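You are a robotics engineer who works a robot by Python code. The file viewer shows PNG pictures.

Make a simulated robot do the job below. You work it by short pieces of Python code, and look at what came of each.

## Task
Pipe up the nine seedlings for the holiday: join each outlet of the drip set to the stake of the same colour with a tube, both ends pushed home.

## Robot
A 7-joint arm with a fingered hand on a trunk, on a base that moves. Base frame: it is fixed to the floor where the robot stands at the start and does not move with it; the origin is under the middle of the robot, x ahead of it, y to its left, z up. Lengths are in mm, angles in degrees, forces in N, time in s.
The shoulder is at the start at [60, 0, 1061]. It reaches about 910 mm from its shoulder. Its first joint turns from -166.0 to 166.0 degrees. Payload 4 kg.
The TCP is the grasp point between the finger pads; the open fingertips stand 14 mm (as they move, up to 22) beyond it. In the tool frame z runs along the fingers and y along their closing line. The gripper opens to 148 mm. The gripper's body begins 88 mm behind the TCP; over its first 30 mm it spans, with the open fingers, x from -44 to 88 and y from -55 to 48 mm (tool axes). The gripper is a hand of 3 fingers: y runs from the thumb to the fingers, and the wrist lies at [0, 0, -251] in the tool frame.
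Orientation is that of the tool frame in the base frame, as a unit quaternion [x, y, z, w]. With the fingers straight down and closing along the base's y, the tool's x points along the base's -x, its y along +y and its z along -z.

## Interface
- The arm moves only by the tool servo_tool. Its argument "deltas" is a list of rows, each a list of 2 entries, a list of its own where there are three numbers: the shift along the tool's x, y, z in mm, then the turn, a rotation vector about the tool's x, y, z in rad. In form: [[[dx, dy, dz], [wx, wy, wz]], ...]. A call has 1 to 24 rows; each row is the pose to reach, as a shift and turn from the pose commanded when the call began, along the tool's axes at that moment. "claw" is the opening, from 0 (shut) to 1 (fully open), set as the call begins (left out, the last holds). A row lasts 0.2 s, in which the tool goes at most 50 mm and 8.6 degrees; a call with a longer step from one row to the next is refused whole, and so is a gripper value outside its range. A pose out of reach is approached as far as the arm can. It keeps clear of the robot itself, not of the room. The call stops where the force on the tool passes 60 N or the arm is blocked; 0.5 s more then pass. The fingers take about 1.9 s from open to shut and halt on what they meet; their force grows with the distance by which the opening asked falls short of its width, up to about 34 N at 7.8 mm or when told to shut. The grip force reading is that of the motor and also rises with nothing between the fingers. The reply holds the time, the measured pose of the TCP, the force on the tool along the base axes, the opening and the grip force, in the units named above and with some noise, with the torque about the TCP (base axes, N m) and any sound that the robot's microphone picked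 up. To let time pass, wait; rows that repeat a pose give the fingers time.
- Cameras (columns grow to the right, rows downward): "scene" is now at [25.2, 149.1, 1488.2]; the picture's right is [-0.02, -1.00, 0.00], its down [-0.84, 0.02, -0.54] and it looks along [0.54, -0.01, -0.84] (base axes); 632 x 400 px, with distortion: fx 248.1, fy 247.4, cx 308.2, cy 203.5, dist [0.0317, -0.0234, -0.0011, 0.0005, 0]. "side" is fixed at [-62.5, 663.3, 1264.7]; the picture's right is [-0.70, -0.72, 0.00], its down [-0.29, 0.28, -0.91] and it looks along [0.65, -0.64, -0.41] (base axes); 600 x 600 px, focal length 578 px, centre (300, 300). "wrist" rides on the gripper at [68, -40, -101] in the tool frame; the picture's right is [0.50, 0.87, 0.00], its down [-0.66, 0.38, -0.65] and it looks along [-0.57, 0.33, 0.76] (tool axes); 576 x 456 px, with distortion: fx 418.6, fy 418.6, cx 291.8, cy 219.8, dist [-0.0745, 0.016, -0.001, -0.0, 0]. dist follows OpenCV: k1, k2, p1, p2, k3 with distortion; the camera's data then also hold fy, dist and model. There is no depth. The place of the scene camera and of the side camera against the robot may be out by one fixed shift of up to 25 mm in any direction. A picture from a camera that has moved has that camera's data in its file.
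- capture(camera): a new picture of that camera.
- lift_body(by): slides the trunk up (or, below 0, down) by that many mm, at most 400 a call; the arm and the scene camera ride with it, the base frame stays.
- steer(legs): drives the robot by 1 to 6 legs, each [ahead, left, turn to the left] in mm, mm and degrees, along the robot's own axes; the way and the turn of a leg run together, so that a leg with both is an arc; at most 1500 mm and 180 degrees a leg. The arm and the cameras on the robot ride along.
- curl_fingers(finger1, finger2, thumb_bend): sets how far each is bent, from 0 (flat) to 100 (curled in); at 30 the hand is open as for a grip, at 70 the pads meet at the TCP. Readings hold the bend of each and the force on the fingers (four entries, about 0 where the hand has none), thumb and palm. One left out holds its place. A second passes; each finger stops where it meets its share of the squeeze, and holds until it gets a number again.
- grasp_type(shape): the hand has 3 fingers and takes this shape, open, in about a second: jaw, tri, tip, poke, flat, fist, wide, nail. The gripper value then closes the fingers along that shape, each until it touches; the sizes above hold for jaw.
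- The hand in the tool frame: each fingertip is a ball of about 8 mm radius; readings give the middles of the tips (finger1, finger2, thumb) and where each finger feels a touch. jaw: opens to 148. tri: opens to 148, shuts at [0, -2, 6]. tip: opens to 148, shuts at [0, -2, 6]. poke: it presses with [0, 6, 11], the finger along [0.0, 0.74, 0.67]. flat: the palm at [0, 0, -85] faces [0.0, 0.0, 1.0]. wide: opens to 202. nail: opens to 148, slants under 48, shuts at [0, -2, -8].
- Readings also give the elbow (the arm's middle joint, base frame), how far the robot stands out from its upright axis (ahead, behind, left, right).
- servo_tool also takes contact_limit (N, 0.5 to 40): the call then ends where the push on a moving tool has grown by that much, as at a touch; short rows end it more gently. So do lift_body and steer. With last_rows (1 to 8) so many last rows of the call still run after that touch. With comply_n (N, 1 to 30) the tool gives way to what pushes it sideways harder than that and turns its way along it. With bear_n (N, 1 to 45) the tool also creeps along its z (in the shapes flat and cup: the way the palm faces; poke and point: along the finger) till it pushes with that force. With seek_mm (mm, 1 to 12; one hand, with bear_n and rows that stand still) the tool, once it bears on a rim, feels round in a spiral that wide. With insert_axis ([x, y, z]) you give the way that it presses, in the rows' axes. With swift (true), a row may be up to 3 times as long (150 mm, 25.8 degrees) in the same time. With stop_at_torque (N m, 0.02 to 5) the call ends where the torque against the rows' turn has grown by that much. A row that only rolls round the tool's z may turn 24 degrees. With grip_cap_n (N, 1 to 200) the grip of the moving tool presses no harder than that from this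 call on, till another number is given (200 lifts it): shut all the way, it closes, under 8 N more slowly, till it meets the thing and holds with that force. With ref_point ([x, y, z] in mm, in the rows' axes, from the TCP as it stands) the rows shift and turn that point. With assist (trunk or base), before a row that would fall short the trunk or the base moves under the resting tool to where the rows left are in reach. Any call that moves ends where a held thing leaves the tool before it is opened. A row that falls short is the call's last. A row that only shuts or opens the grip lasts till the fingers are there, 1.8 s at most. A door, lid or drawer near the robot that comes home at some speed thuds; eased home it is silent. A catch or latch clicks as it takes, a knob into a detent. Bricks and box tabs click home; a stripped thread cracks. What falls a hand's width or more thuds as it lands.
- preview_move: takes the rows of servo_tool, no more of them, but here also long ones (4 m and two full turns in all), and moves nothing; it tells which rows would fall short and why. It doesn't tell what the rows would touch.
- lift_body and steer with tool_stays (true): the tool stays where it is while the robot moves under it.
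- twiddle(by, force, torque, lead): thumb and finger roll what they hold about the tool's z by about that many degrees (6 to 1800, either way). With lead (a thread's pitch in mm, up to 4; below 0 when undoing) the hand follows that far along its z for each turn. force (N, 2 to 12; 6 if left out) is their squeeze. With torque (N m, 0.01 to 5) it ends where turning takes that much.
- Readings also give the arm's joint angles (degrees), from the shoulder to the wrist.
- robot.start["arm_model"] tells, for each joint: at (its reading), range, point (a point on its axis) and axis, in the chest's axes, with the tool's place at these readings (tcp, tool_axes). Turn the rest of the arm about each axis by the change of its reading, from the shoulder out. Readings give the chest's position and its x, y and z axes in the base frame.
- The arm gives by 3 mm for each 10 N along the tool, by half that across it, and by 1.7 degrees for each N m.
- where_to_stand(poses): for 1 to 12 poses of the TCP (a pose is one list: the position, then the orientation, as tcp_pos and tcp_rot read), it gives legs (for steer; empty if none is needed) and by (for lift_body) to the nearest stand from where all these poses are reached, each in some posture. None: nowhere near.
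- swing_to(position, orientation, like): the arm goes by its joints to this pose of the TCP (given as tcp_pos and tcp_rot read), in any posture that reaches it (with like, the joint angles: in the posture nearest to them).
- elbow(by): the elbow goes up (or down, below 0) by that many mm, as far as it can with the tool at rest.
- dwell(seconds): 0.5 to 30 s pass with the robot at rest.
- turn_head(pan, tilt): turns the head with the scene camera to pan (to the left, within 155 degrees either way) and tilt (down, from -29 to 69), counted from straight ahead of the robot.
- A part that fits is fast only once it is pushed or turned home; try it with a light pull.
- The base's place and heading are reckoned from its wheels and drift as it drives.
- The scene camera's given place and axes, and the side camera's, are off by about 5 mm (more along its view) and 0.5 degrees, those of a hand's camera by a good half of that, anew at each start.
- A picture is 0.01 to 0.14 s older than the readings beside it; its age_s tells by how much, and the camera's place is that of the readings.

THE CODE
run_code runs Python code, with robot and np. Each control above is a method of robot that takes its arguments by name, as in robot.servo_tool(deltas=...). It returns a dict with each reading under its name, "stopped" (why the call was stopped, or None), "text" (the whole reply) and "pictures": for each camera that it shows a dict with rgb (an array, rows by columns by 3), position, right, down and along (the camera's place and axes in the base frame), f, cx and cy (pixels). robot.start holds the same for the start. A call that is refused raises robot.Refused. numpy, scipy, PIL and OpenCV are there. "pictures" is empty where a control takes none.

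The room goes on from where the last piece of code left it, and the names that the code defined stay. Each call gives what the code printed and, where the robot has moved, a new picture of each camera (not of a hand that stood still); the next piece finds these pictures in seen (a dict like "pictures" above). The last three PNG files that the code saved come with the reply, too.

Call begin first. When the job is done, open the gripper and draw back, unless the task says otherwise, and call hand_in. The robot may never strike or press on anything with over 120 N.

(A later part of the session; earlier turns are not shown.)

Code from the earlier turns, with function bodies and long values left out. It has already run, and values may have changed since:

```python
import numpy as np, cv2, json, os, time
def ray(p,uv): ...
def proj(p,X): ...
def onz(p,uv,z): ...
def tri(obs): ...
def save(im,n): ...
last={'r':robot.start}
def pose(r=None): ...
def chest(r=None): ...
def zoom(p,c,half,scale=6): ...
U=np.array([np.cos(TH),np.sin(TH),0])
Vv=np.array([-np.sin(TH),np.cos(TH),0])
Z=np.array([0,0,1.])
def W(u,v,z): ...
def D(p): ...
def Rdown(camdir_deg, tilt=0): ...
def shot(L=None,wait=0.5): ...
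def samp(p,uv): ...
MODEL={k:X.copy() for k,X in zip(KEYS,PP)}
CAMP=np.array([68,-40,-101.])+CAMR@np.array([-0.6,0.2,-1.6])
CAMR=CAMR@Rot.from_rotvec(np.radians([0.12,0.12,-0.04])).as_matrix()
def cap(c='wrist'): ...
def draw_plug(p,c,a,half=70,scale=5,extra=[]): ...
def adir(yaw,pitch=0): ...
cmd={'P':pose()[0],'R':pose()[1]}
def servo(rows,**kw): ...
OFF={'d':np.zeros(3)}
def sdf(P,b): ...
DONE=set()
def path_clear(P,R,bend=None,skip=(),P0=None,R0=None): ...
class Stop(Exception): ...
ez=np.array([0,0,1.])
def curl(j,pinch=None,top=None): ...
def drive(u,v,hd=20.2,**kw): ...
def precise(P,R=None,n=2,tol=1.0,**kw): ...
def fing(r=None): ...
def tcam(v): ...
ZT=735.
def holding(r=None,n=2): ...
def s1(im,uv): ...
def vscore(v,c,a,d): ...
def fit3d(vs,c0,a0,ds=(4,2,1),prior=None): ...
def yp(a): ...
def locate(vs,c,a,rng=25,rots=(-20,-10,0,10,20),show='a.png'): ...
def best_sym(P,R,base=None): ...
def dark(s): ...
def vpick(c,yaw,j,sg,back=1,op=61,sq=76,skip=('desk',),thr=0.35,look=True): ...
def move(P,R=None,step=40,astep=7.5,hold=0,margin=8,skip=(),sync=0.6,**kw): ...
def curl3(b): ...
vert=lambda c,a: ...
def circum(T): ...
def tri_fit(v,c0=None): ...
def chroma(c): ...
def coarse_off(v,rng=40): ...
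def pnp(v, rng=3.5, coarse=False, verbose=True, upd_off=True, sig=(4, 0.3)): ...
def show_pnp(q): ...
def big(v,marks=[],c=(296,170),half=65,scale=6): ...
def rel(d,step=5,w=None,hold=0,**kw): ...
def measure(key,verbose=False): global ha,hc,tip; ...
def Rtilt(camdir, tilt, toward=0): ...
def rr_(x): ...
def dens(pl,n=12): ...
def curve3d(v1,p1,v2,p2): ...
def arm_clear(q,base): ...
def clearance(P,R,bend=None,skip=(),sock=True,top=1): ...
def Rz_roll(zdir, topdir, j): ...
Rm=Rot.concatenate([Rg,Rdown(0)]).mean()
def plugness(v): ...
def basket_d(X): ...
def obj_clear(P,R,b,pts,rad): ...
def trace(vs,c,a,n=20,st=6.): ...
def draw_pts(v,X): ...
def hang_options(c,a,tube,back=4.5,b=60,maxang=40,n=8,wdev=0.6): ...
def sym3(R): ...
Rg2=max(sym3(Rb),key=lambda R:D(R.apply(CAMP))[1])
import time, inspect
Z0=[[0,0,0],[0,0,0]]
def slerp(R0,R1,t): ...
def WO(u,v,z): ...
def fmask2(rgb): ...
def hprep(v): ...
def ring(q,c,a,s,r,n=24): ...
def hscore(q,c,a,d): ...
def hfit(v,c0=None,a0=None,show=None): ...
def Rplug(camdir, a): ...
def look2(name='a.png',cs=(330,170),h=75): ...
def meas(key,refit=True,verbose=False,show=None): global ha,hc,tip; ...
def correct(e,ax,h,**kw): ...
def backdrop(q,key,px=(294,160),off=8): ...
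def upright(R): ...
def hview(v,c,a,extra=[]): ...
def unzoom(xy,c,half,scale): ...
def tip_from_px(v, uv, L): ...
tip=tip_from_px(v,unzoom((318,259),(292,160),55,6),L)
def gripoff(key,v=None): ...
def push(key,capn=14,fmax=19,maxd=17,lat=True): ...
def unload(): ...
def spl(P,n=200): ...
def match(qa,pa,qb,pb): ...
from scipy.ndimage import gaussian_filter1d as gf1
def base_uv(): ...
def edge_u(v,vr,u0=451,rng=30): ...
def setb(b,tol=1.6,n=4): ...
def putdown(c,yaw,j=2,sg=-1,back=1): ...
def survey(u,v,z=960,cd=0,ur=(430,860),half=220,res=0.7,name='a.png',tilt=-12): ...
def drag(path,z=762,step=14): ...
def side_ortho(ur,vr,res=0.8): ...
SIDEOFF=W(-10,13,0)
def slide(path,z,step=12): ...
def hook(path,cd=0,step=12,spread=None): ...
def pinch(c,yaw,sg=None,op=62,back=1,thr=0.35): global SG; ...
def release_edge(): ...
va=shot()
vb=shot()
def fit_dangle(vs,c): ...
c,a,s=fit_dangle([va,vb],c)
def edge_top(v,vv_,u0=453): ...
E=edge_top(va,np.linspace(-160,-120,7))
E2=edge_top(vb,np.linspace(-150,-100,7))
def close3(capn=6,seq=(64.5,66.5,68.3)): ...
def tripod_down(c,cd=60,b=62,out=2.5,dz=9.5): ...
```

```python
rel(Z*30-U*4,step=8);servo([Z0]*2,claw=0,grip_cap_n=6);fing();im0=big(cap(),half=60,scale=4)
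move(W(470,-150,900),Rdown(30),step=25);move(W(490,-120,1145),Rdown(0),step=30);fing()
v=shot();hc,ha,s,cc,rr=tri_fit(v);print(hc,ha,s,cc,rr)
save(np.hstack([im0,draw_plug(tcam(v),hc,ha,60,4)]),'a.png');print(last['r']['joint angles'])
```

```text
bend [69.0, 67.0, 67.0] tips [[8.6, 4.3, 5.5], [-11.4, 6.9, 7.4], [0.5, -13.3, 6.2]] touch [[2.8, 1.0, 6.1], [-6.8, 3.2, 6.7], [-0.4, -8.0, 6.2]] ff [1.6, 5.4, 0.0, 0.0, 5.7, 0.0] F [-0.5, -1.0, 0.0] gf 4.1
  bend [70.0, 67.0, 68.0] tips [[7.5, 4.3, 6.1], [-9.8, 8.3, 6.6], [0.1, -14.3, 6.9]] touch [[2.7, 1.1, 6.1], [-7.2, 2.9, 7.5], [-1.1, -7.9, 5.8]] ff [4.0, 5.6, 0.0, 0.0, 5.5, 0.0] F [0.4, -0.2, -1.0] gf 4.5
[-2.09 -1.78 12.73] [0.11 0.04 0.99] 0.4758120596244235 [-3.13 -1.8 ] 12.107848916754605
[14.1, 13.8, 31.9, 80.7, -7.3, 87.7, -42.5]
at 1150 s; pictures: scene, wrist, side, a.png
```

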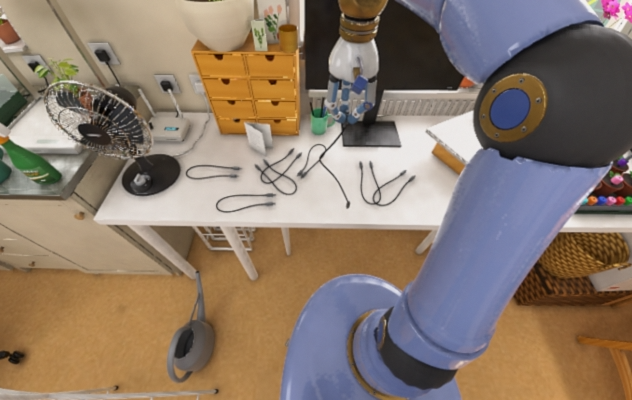

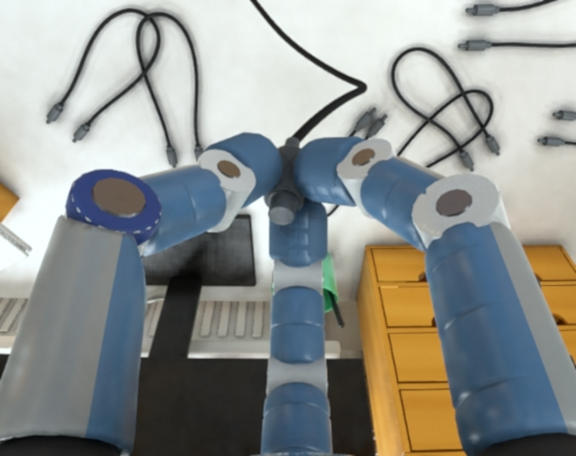

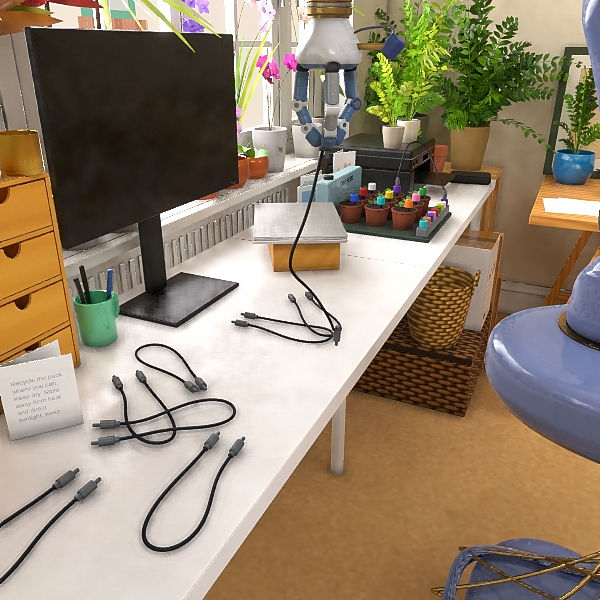

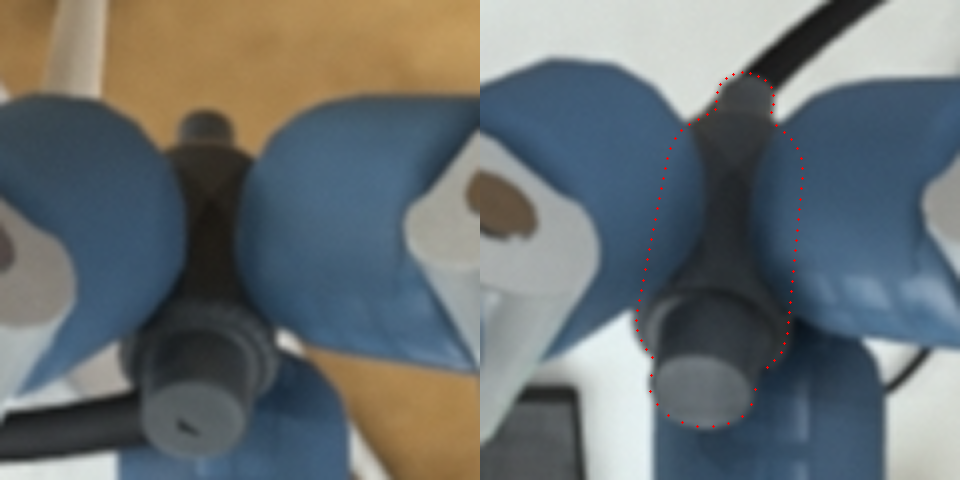

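```python
OFF['d']=W(-6,0,0)
drive(0,-949);fing()
key='o_white'
def gapdir(R,g): return yp(R.apply({'12':[0,1,0],'2t':[-0.866,-0.5,0],'1t':[0.866,-0.5,0]}[g]))[0]
print(gapdir(Rdown(-120),'2t'))
move(WO(410,-1100,1140),Rdown(-60),step=40)
move(WO(410,-1150,900),Rdown(-120),step=35)
move(WO(500,-1170,870),Rdown(-120),step=25);fing()
v=shot(wait=0.5);q,n=pnp(v,coarse=True);hc,ha,s,cc,rr=tri_fit(v);print(hc,ha,s,cc,rr)
save(draw_plug(tcam(v),hc,ha,60,4),'a.png');print(last['r']['joint angles'])
```

```text
base [  -0.52 -932.79] 19.6 None
  bend [70.0, 67.0, 68.0] tips [[7.5, 4.0, 5.2], [-9.8, 8.3, 6.6], [0.0, -13.5, 5.9]] touch [[2.8, 1.1, 5.4], [-6.6, 3.2, 7.7], [-1.0, -7.7, 5.9]] ff [3.4, 5.5, 0.2, 0.0, 5.2, 0.0] F [-0.3, 0.2, 0.1] gf 3.8
180.0
  bend [70.0, 67.0, 68.0] tips [[7.6, 4.0, 5.7], [-9.8, 8.3, 6.6], [0.4, -14.2, 7.0]] touch [[3.0, 0.6, 6.4], [-7.4, 3.5, 6.4], [-1.2, -7.6, 6.9]] ff [3.6, 5.1, 0.0, 0.0, 5.5, 0.1] F [0.3, 0.4, 0.0] gf 4.0
coarse [-10. -10.   0.] 1.6
pnp n 3 inl 3 med 0.04 dx [-0.65 -2.86 -0.13] [-0.14  0.02  1.12]
[-2.59 -2.12 13.25] [0.1  0.04 0.99] 0.42384868369196294 [-3.18 -2.26] 12.464495281710057
[30.6, 35.5, 3.2, 95.4, -2.6, 49.1, 32.8]
at 1165 s; pictures: scene, wrist, side, a.png
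```

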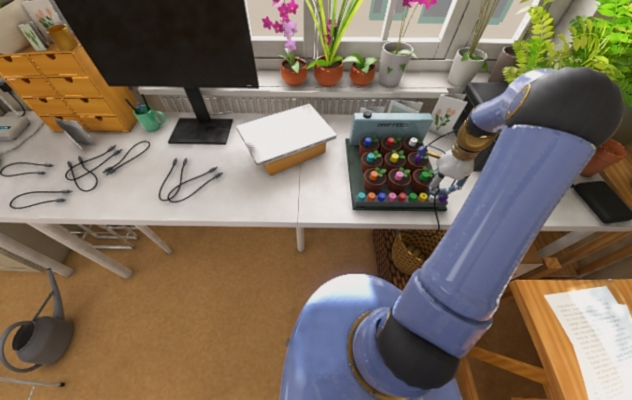

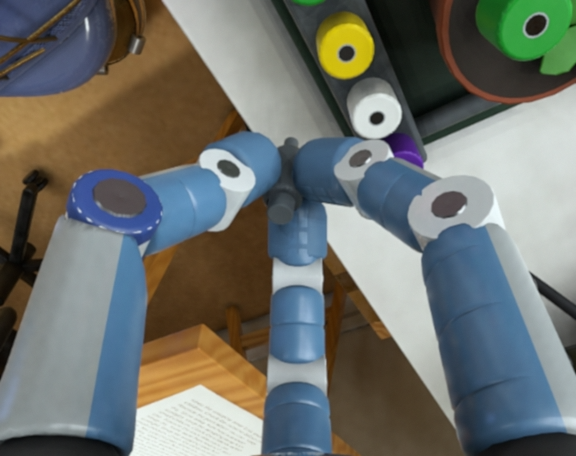

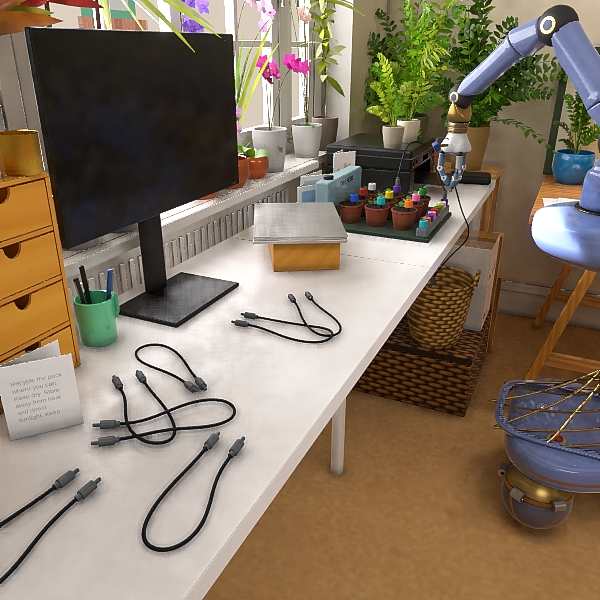

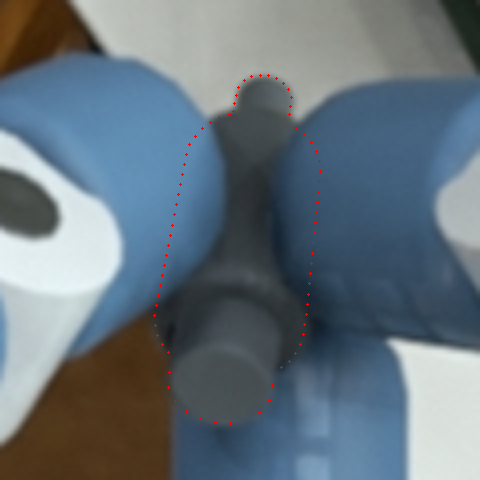

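```python
def pnp2(v,key=None,**kw):
    return pnp(v,**kw)
def measB(key,verbose=False):
    global hc,ha,tip
    v=shot();q,n=pnp(v,verbose=verbose);hc,ha,s,cc,rr=tri_fit(v,hc);tip=hc+21.5*ha
    Pt,Rt=q['tool'] if n>=1 else (pose()[0]-OFF['d'],pose()[1])
    e=Pt+Rt.apply(tip)-MODEL[key];ax=Rt.apply(ha);q['tool']=(Pt,Rt)
    print('pin-hole',D(e),'tilt',np.degrees(D(ax)[:2]).round(1),'n',n,key in q.get('det',{}),'tip',tip,'s',round(s,2),'F',last['r'].get('mean force'))
    return v,q,e,ax
def marks(v,q,e,key,scale=4):
    Pt,Rt=q['tool'];return big(v,[(proj(q,MODEL[key]),(0,255,0)),(proj(tcam(v),tip),(255,0,0)),(proj(q,Pt+Rt.apply(tip)-Z*e[2]),(255,255,0))],c=(292,160),half=55,scale=scale)
def approach(key,cd,mfun=None):
    mfun=mfun or measB
    Rr=Rplug(cd,ha);P=MODEL[key]+OFF['d']+Z*18-Rr.apply(hc+21.5*ha);print('clear at home',clearance(P-Z*29,Rr,skip=[key]))
    move(P+Z*15,Rr,step=15,skip=[key]);move(P,Rr,step=8,skip=[key])
    v,q,e,ax=mfun(key);correct(e,ax,7);v,q,e,ax=mfun(key);ims=[marks(v,q,e,key)]
    if np.linalg.norm(e[:2])>1.0: correct(e,ax,5);v,q,e,ax=mfun(key);ims.append(marks(v,q,e,key))
    z0=e[2];p0=pose()[0][2]
    rel(-np.array([e[0],e[1],0])-Z*(e[2]-2),step=2)
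    r=rel(-Z*6,step=1,contact_limit=2.5);v=shot();d=z0-(p0-pose()[0][2]);print('depth',round(d,1),r['stopped'],last['r'].get('mean force'))
    ims.append(big(v,c=(292,160),half=55,scale=4));save(np.hstack(ims),'a.png');fing();return d
d=approach(key,-135)
```

```text
clear at home (1.6, 'pots', 'f0_2')
pin-hole [-3.   -1.99 19.34] tilt [-5.5 -1.3] n 2 True tip [-3.81 -1.38 34.72] s 0.33 F [-0.01, 0.36, -0.23]
pin-hole [0.13 1.61 6.58] tilt [0.4 1.4] n 2 True tip [-3.25 -2.11 34.56] s 0.38 F [0.48, -0.13, -0.5]
pin-hole [-0.18 -0.16  5.88] tilt [-0.3 -1.1] n 2 True tip [-3.49 -1.64 34.43] s 0.37 F [0.04, -0.31, -0.19]
depth 1.2 stopped in row 4: the force on the tool changed by as much as was asked; the commanded pose now lies on the row's line, as far along as the tool got [0.08, 0.27, 0.84]
  bend [70.0, 67.0, 68.0] tips [[7.6, 4.3, 4.4], [-9.8, 8.3, 6.6], [-0.1, -14.1, 7.8]] touch [[3.7, 1.4, 5.8], [-7.6, 2.7, 7.5], [-1.2, -7.8, 6.6]] ff [4.2, 5.8, 0.1, 0.0, 6.5, 0.1] F [-0.6, -0.1, 1.4] gf 4.4
at 1176 s; pictures: scene, wrist, side, a.png
```

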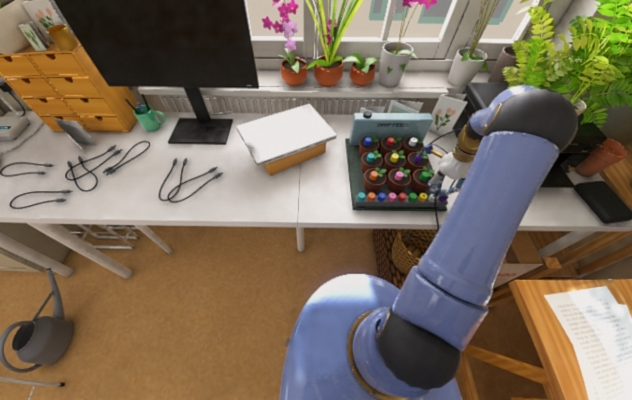

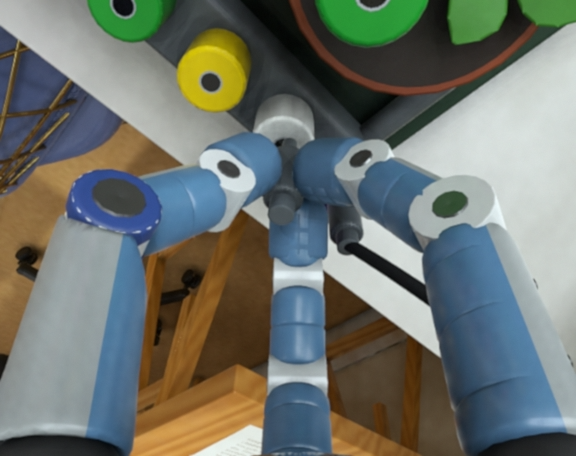

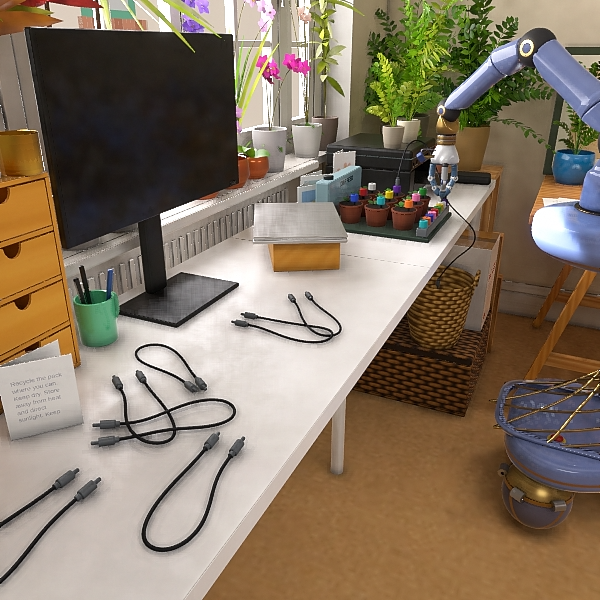

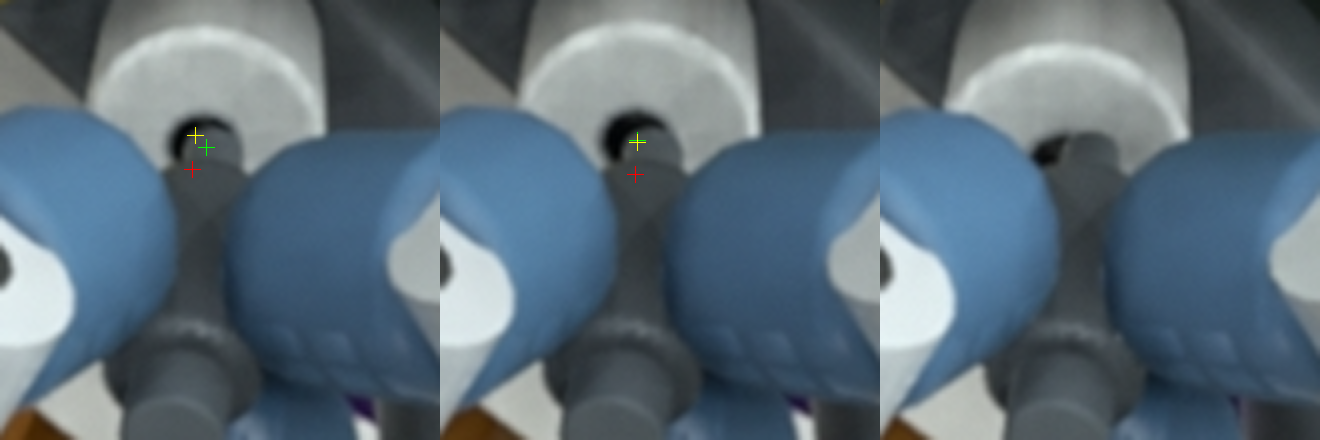

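```python
def pin_px(v,uv0,rng=7):
    t=tcam(v);f=cv2.GaussianBlur(v['rgb'].astype('f4'),(0,0),0.5);t=dict(t);t['f32']=f
    tp=hc+21.5*ha;x,nr=ring(t,hc,ha,21.3,2.55,40);c0=proj(t,tp);up=c0-proj(t,hc);up/=np.linalg.norm(up)
    k=nr@up>-0.1;x=x[k]-c0;nr=nr[k]
    occ=cv2.dilate(fmask2(v['rgb']),np.ones((3,3),'u1')).astype('f4')
    best=(-9,None)
    for st,rg in((1,rng),(0.25,1)):
        cen=np.array(uv0,float) if best[1] is None else best[1];best=(-9,None)
        for du in np.arange(-rg,rg+0.01,st):
            for dv in np.arange(-rg,rg+0.01,st):
                p=cen+[du,dv];X=x+p;ci=samp(t,X-nr*1.6);co=samp(t,X+nr*1.6);ref=samp(t,np.array([p,p+up*2.5,p+up*1])).mean(0)
                w=1-s1(occ,X)
                grey=np.exp(-((ref[2]-ref[0])/(ref.mean()+15)/0.45)**4)/(1+np.exp((ref.mean()-150)/10))/(1+np.exp((22-ref.mean())/3))
                sc=grey*(w*(np.tanh(np.linalg.norm(co-ci,axis=1)/1.7/18)-0.8*np.tanh(np.linalg.norm(ci-ref,axis=1)/1.7/22))).mean()-0.0015*np.sum((p-uv0)**2)
                if sc>best[0]: best=(sc,p)
    return best[1],best[0]
def measP(key,verbose=False,rng=6):
    global hc,ha,tip
    v=shot();q,n=pnp(v,verbose=verbose);cc,rr=circum(v['state']['fingertips']);gg=np.r_[cc*(0.5 if np.linalg.norm(cc)<2 else 0.9),6]
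    t=tcam(v);uv,s=pin_px(v,proj(t,tip),rng)
    if s>0.2:
        d=ray(t,uv);d/=np.linalg.norm(d);new=t['position']+d*((tip[2]-t['position'][2])/d[2])
        piv=hc+ha*(6-hc[2])/ha[2];tip=new;ha=(tip-piv)/np.linalg.norm(tip-piv);hc=tip-21.5*ha
    Pt,Rt=q['tool'] if n>=1 else (pose()[0]-OFF['d'],pose()[1])
    e=Pt+Rt.apply(tip)-MODEL[key];ax=Rt.apply(ha);q['tool']=(Pt,Rt)
    print('pin-hole',D(e),'tilt',np.degrees(D(ax)[:2]).round(1),'n',n,key in q.get('det',{}),'tip',tip,'s',round(s,2),'F',last['r'].get('mean force'))
    return v,q,e,ax
hc=np.array([-2.59,-2.12,13.25]);ha=np.array([0.1,0.04,0.994]);tip=hc+21.5*ha
v,q,e,ax=measP(key);ims=[marks(v,q,e,key)]
rel(Z*4,step=2);v,q,e,ax=measP(key);ims.append(marks(v,q,e,key))
correct(e,ax,4);v,q,e,ax=measP(key);ims.append(marks(v,q,e,key));save(np.hstack(ims),'a.png')
```

```text
pin-hole [ 3.16 -0.4   2.59] tilt [3.5 0.1] n 2 True tip [-1.09 -1.53 34.62] s 0.75 F [-0.39, 0.24, 0.68]
pin-hole [ 3.31 -0.93  5.64] tilt [ 3.7 -0.7] n 2 True tip [-1.09 -1.1  34.62] s 0.79 F [-0.11, 0.38, -0.11]
pin-hole [0.43 0.14 3.38] tilt [0.8 0.2] n 2 True tip [-0.76 -1.18 34.62] s 0.71 F [-0.36, 0.06, 0.22]
at 1179 s; pictures: scene, wrist, side, a.png
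```

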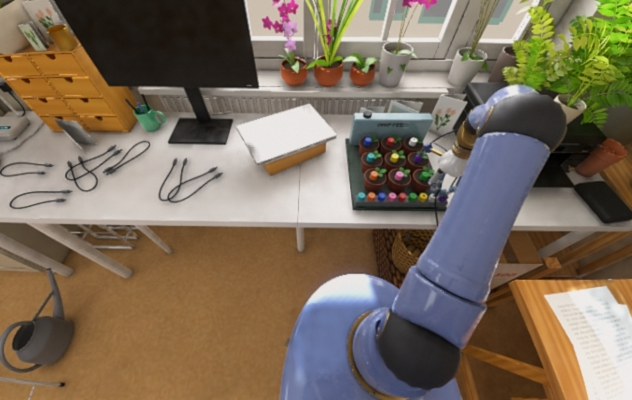

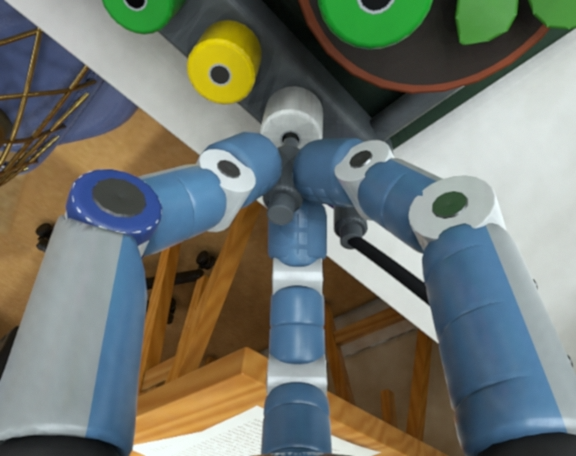

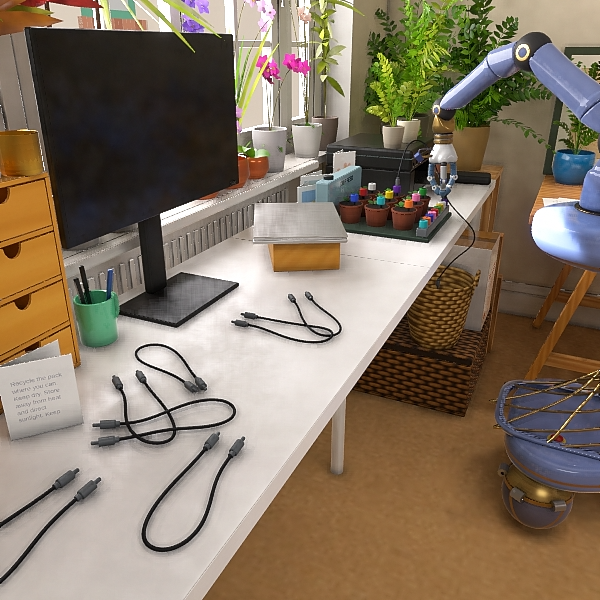

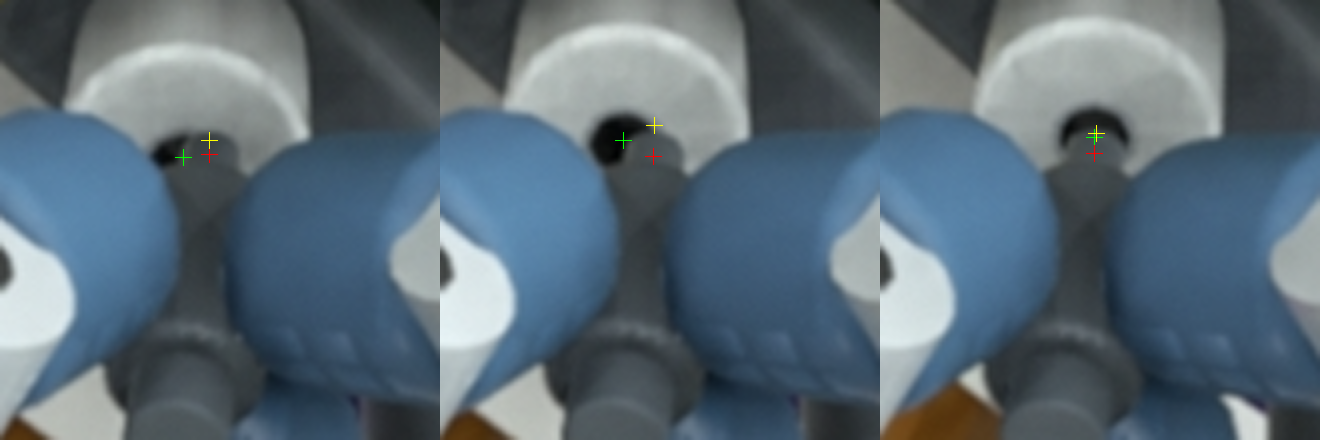

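```python
def deepen(dz):
    global tip,hc
    d=tip-CAMP;sh_=d/d[2]*dz;tip=tip+sh_;hc=hc+sh_
deepen(2.5)
def lower(key):
    v,q,e,ax=measP(key);ims=[marks(v,q,e,key)];z0=e[2];p0=pose()[0][2]
    rel(-np.array([e[0],e[1],0])-Z*max(0,e[2]-1.5),step=2)
    r=rel(-Z*(min(e[2],1.5)+3.5),step=1,contact_limit=2.5);v=shot();d=z0-(p0-pose()[0][2]);print('depth',round(d,1),r['stopped'],last['r'].get('mean force'))
    ims.append(big(v,c=(292,160),half=55,scale=4));save(np.hstack(ims),'a.png');fing();return d
d=lower(key)
```

```text
pin-hole [1.33 0.58 0.76] tilt [4.8 2.9] n 2 True tip [ 0.49 -1.25 37.12] s 0.75 F [0.17, -0.12, -0.38]
depth -3.9 None [0.38, 0.09, 0.47]
  bend [70.0, 67.0, 67.0] tips [[7.1, 3.6, 5.1], [-9.8, 8.3, 6.6], [-0.1, -14.0, 6.6]] touch [[2.4, 1.0, 5.8], [-6.8, 3.4, 6.4], [-1.3, -8.5, 5.4]] ff [4.3, 5.2, 0.1, 0.1, 5.2, 0.0] F [-0.1, 0.1, 0.9] gf 3.6
at 1183 s; pictures: scene, wrist, side, a.png
```

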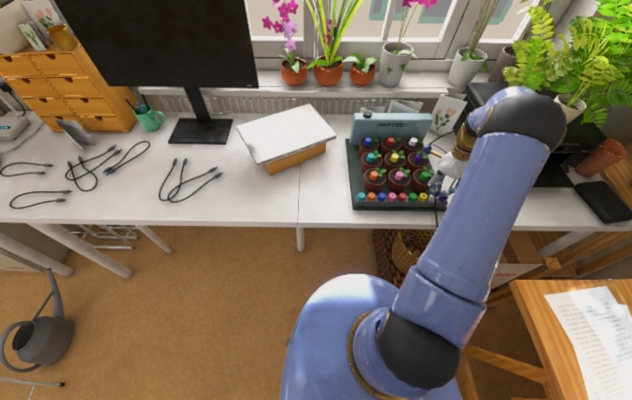

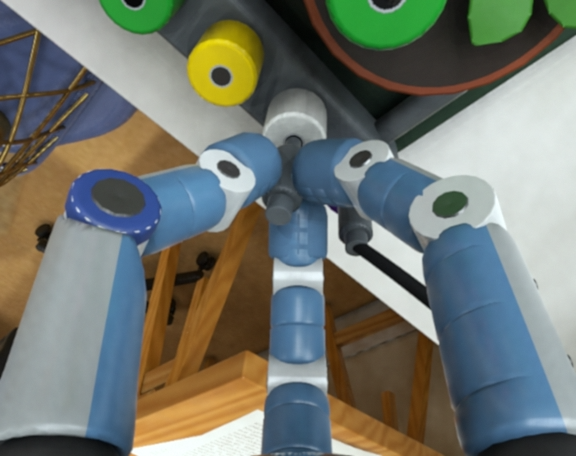

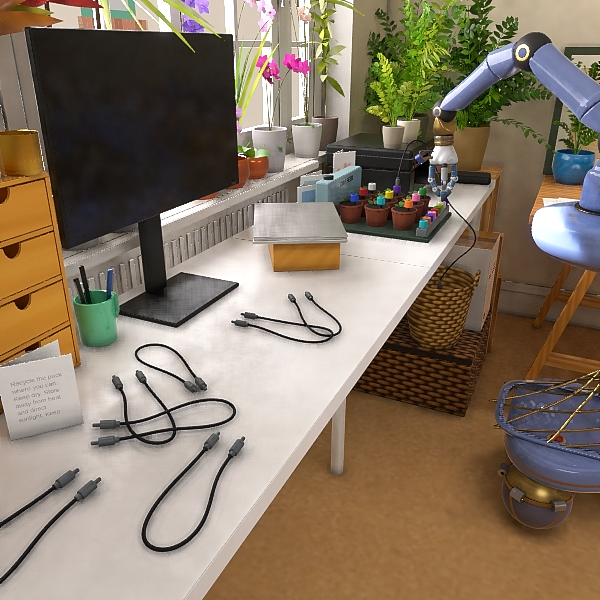

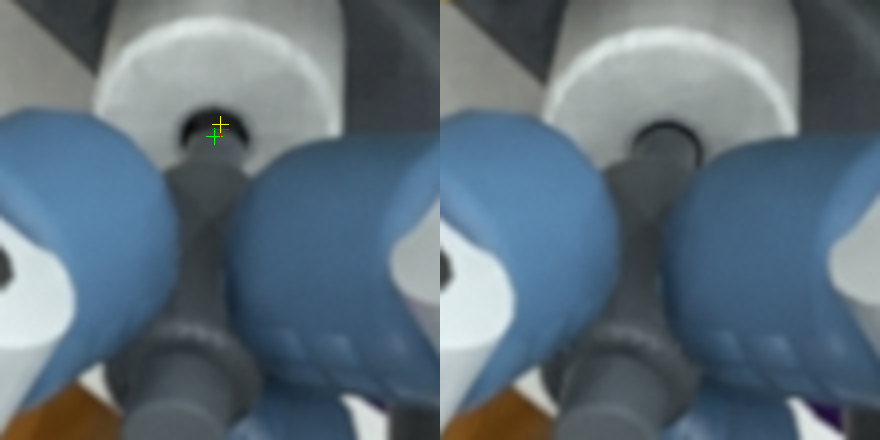

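```python
def push(key,capn=14,fmax=19,maxd=17,shift=None):
    z0=pose()[0][2]
    rel(-Z*0.5+(0 if shift is None else shift),step=1.5,hold=1,claw=0,grip_cap_n=capn)
    snap=False;tot=0.5;fl=np.zeros(3);log=[]
    while tot<maxd:
        r=rel(-Z*1.5+fl,hold=2);tot+=1.5;F=np.array(r.get('mean force') or r['contact_force'])
        fl=np.clip(np.array([F[0],F[1],0])*0.12,-0.5,0.5)
        snap|='snap' in r['text']
        print(round(tot,1),'dz',round(z0-pose()[0][2],1),'F',D(F).round(1),r['finger forces'][:2],r['finger forces'][4],r['bend'],'SNAP' if snap else '',r['stopped'] or '')
        if not holding(n=2) and not snap: print('grip lost');break
        if F[2]>fmax or (snap and F[2]>13.5): break
    return snap
snap=push(key,capn=12);save(big(cap(),c=(292,160),half=55,scale=5),'a.png')
```

```text
2.0 dz 1.2 F [ 0.2 -0.6  2.4] [11.7, 13.1] 13.4 [70.0, 68.0, 68.0]  
3.5 dz 1.7 F [0.5 0.1 2.8] [12.3, 12.5] 13.4 [70.0, 68.0, 68.0]  
5.0 dz 3.8 F [ 0.3 -0.5  4.6] [12.6, 12.8] 13.6 [70.0, 68.0, 68.0]  
6.5 dz 4.3 F [-0.1 -0.4  6.7] [12.9, 12.9] 13.9 [71.0, 68.0, 68.0]  
8.0 dz 3.5 F [ 1.4 -0.2  7.3] [13.4, 12.8] 14.0 [71.0, 68.0, 68.0]  
9.5 dz 5.0 F [ 1.  -0.3 10.7] [13.9, 13.2] 14.5 [71.0, 68.0, 67.0]  
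11.0 dz 5.9 F [ 1.6 -0.3 11.9] [14.1, 13.5] 14.9 [71.0, 68.0, 67.0]  
12.5 dz 6.4 F [ 0.9  0.3 12.4] [13.6, 13.3] 15.6 [71.0, 68.0, 67.0]  
  >> ['heard: snap']
14.0 dz 9.7 F [0.6 0.2 9.9] [12.9, 13.3] 15.0 [71.0, 68.0, 67.0] SNAP 
15.5 dz 9.8 F [ 1.4  1.4 10.8] [13.2, 12.7] 15.4 [71.0, 68.0, 67.0] SNAP 
17.0 dz 10.2 F [ 2.5  0.8 14.5] [14.2, 13.8] 15.8 [71.0, 68.0, 67.0] SNAP
at 1193 s; pictures: scene, wrist, side, a.png
```

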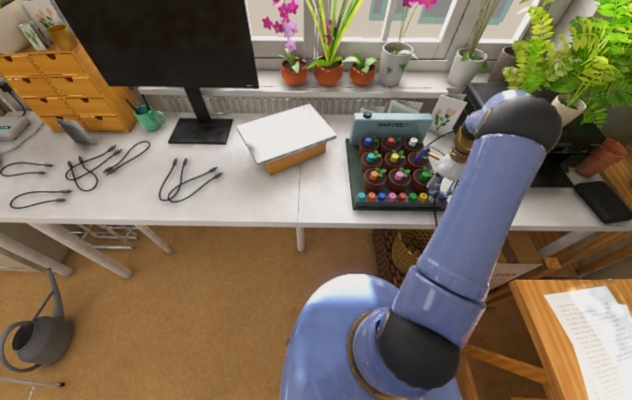

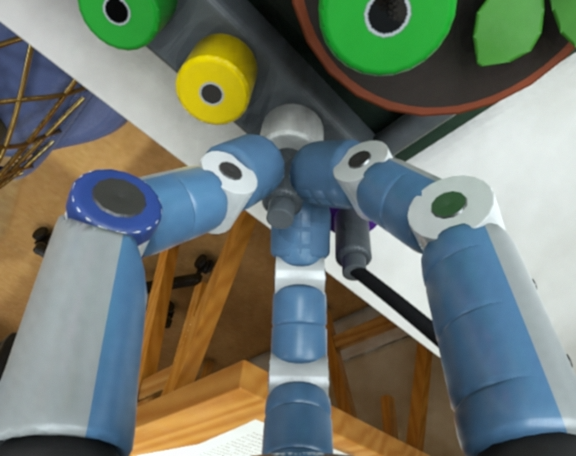

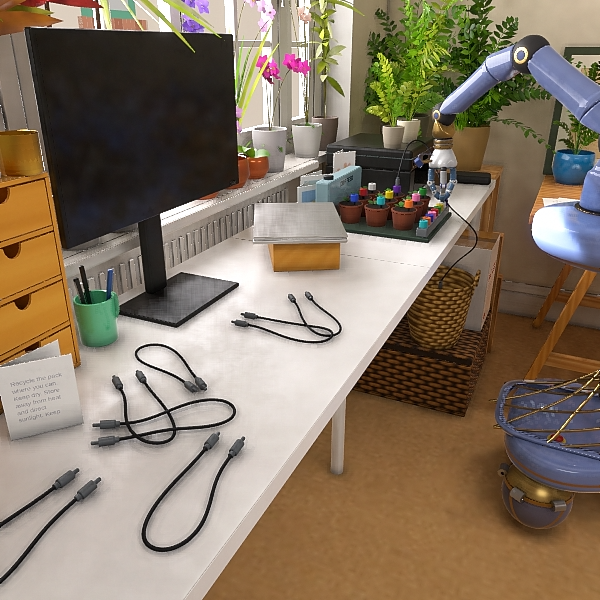

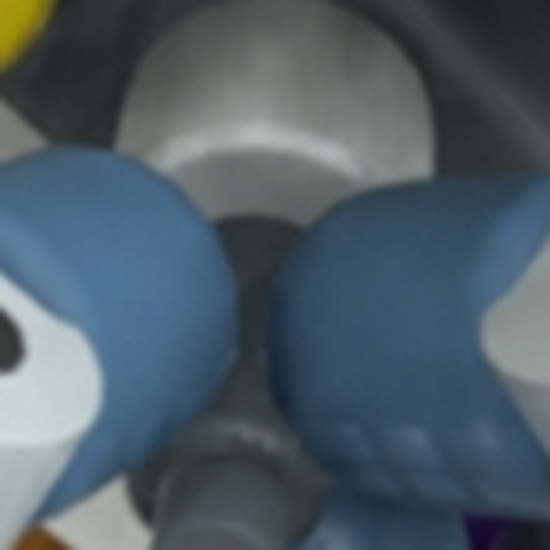

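```python
unload();curl3(65);curl3(63);DONE.add(key)
r=rel(Z*50,step=6,contact_limit=3);print(r['stopped'])
move(WO(400,-1090,900),Rdown(-100));setb([45,45,45]);v0=shot();pnp(v0)
s1_=cap('scene');s2_=cap('side')
save(np.hstack([zoom(s1_,(425,230),55,6),zoom(s2_,(452,245),55,6)]),'a.png')
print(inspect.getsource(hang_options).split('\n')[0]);print(yp(Rm.apply(ez)),yp(Rm.apply(CAMR[:,2])),yp(Rg2.apply(ez)),yp(Rg2.apply(CAMR[:,2])))
```

```text
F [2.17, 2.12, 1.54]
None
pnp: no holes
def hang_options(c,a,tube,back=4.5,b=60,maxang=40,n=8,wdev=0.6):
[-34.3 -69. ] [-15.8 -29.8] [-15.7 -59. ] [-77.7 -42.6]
at 1204 s; pictures: scene, wrist, side, a.png
```

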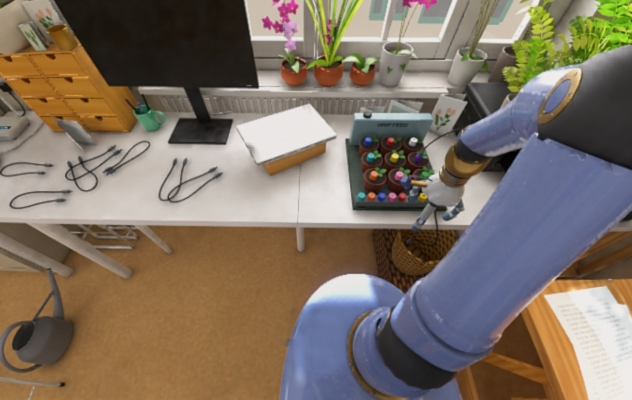

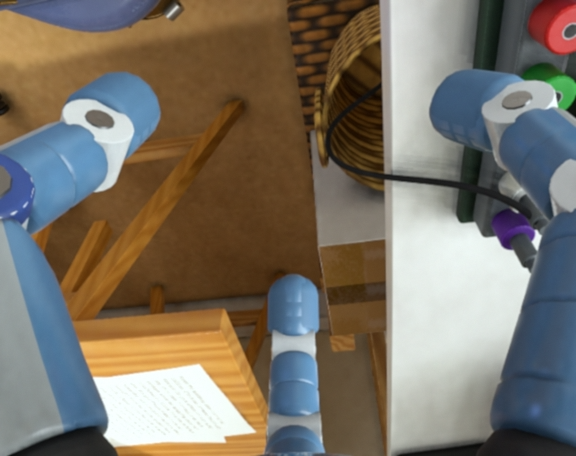

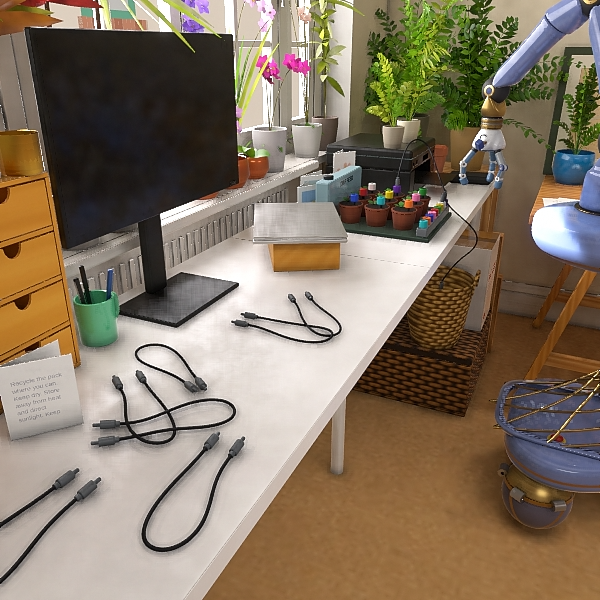

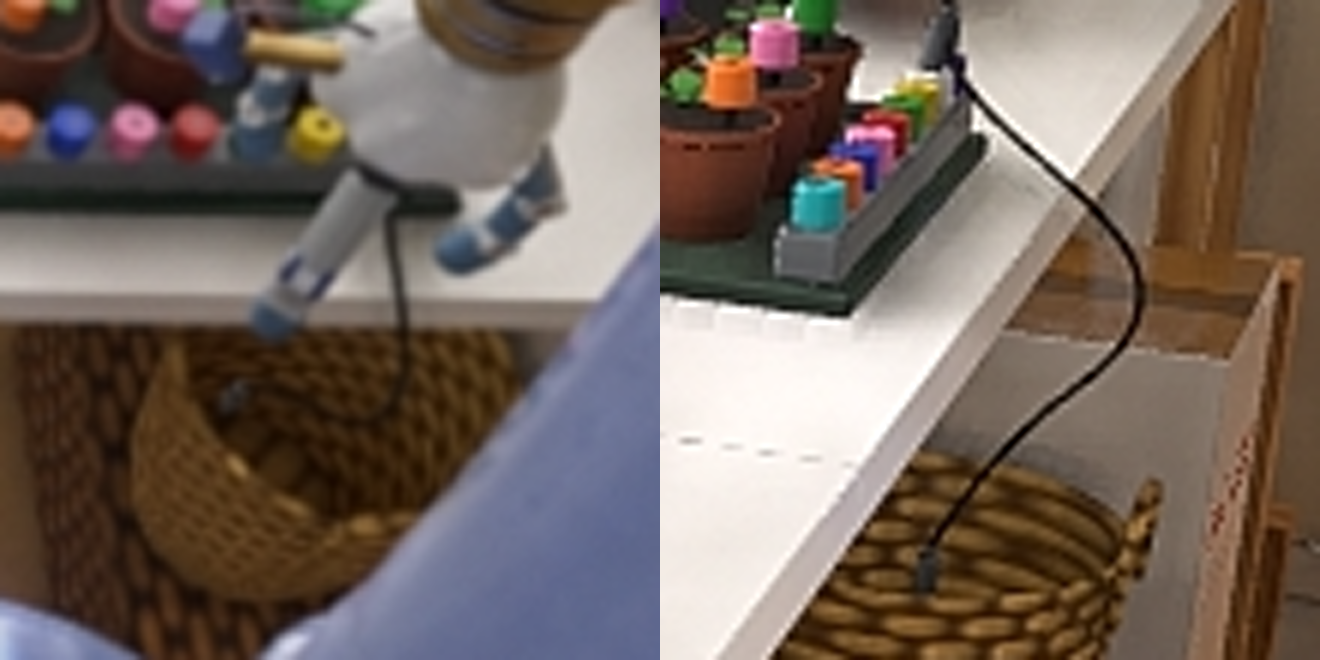

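```python
def Rzc(zy,zp,cd):
    # tool z along (yaw zy,pitch zp), rolled as Rdown(cd) would be after tilting
    return Rtilt(cd,90+zp,zy)
drive(-35,-949)
c0,_=tri([(dict(s1_,position=s1_['position']+W(-25,10,11)),np.array(unzoom((232,400),(425,230),55,6))),(dict(s2_,position=s2_['position']+SIDEOFF+OFF['d']),np.array(unzoom((266,572),(452,245),55,6)))]);print(D(c0))
move(WO(385,-1040,860),Rzc(-30,-75,-20));move(WO(385,-1040,720),Rzc(-30,-69,-10))
move(WO(425,-1090,610),Rzc(-35,-62,-10));va=shot()
move(WO(430,-1100,605),Rzc(-35,-62,-70));vb=shot();print(last['r']['joint angles'],arm_clear(last['r']['joint angles'],chest()))
save(np.hstack([va['rgb'],vb['rgb']]),'b.png')
```

```text
base [ -31.72 -946.04] 19.9 None
[  498.3  -1217.17   500.88]
Traceback (most recent call last):
  File "code161", line 6, in <module>
    move(WO(385,-1040,860),Rzc(-30,-75,-20));move(WO(385,-1040,720),Rzc(-30,-69,-10))
                                             ~~~~^^^^^^^^^^^^^^^^^^^^^^^^^^^^^^^^^^^^
  File "code51", line 28, in move
    if c[0]<margin and c[0]<clearance(cmd['P'],cmd['R'],skip=skip)[0]-0.5: raise Stop('clearance %s'%(c,))
                                                                           ^^^^^^^^^^^^^^^^^^^^^^^^^^^^^^^
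Stop: clearance (5.5, 'desk', 'f1_2')
at 1208 s; pictures: scene, wrist, side
```

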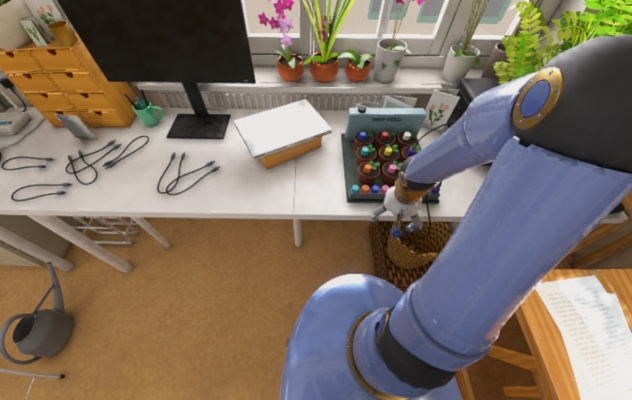

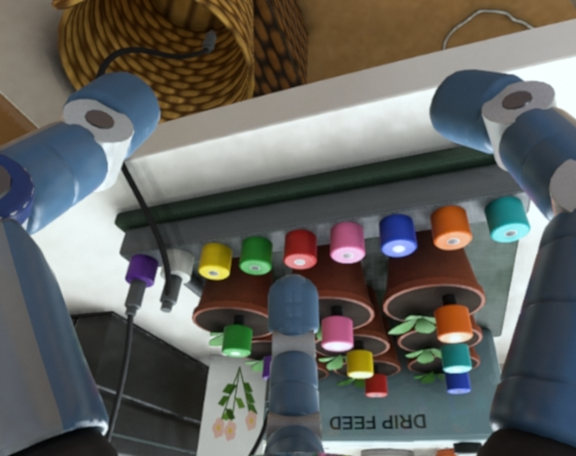

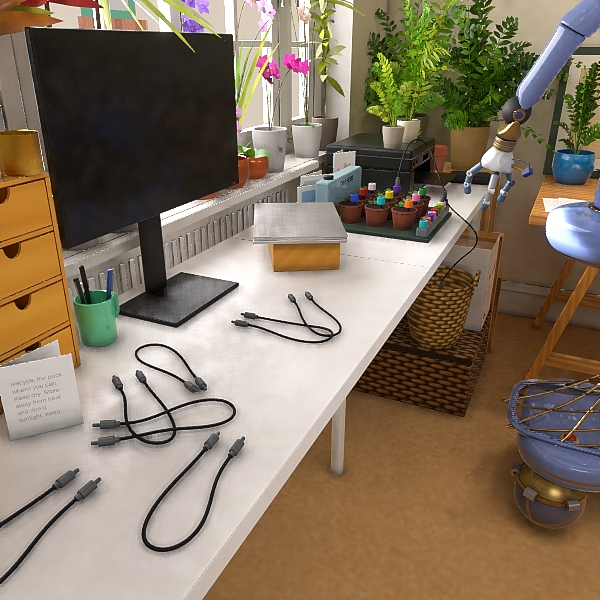

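```python
v0=cap();pnp(v0);setb([56,56,56])
move(WO(385,-1080,720),Rzc(-30,-69,-10))
move(WO(430,-1115,610),Rzc(-35,-62,-10));va=shot()
move(WO(435,-1125,605),Rzc(-35,-62,-70));vb=shot();print(last['r']['joint angles'],arm_clear(last['r']['joint angles'],chest()))
save(np.hstack([va['rgb'],vb['rgb']]),'b.png')
c,a,s=locate([va,vb],WO(498,-1205,505),adir(20,-85),rng=35)
```

```text
pnp n 7 inl 3 med 1.17 dx [2.1  2.97 1.58] [ 0.07  0.38 -0.74]
Traceback (most recent call last):
  File "code162", line 3, in <module>
    move(WO(430,-1115,610),Rzc(-35,-62,-10));va=shot()
    ~~~~^^^^^^^^^^^^^^^^^^^^^^^^^^^^^^^^^^^^
  File "code51", line 28, in move
    if c[0]<margin and c[0]<clearance(cmd['P'],cmd['R'],skip=skip)[0]-0.5: raise Stop('clearance %s'%(c,))
                                                                           ^^^^^^^^^^^^^^^^^^^^^^^^^^^^^^^
Stop: clearance (-5.0, 'desk', 'f1_0')
at 1210 s; pictures: scene, wrist, side
```

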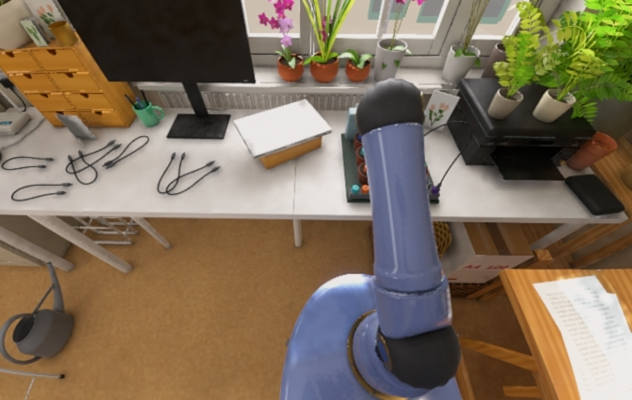

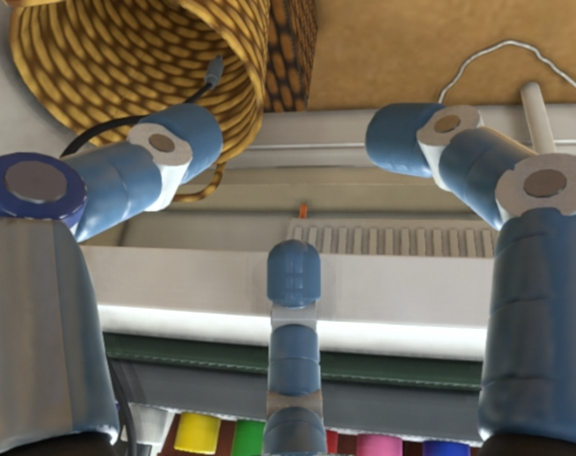

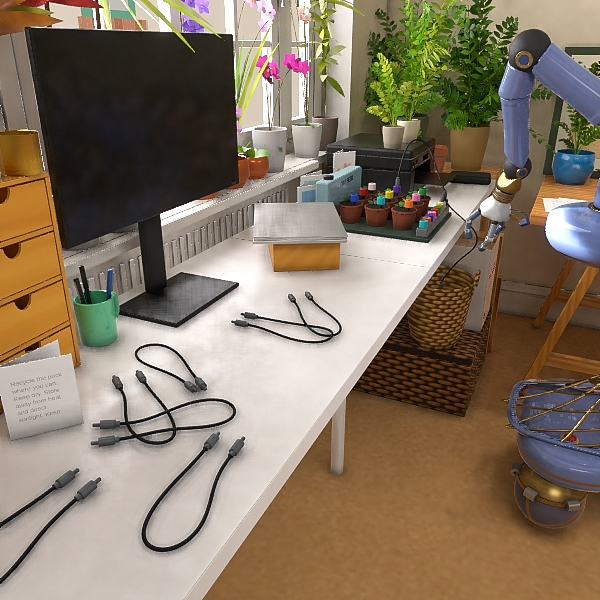

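```python
def route(P,R,margin=8,skip=(),step=35,**kw):
    P=np.array(P,float);P0,Ra=cmd['P'].copy(),cmd['R'];c=path_clear(P,R,skip=skip)
    lim=min(margin,clearance(P0,Ra,skip=skip)[0]-0.6)
    if c[0]>=lim: return move(P,R,step=step,margin=None,**kw)
    cands=[]
    for t in (0.5,0.0,1.0):
        Rw=slerp(Ra,R,t)
        for base in (0.5*(P0+P),np.r_[P0[:2],P[2]],np.r_[P[:2],P0[2]]):
            for off in (0*U,-U*25,-U*55,Z*40,Z*90,-U*30+Z*40):
                Pw=base+off;ln=np.linalg.norm(Pw-P0)+np.linalg.norm(P-Pw);cands.append((ln+(0 if t==0.5 else 15),Pw,Rw))
    cands.sort(key=lambda x:x[0])
    for ln,Pw,Rw in cands:
        if path_clear(Pw,Rw,skip=skip)[0]>=lim and path_clear(P,R,skip=skip,P0=Pw,R0=Rw)[0]>=lim:
            move(Pw,Rw,step=step,margin=None,**kw);return move(P,R,step=step,margin=None,**kw)
    raise Stop('no route %s end %s'%(c,clearance(P,R,skip=skip)))
print(D(OFF['d']))
route(WO(430,-1115,590),Rzc(-35,-62,-10));va=shot()
route(WO(435,-1125,585),Rzc(-35,-62,-70));vb=shot();print(last['r']['joint angles'],arm_clear(last['r']['joint angles'],chest()))
save(np.hstack([va['rgb'],vb['rgb']]),'b.png')
c,a,s=locate([va,vb],WO(498,-1205,505),adir(20,-85),rng=35)
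```

```text
[-13.07  -6.96   0.  ]
[4.6, 71.6, -14.7, 118.6, -2.2, -35.0, 5.1] ((83, 'desk'), 33)
locate [0.45, 0.73] [array([ 13.8, -11.2]), array([-0.2, 16.9])] -> [  557.4  -1289.99   448.56] [139.7   5.5] 0.35
at 1215 s; pictures: scene, wrist, side, b.png, a.png
```

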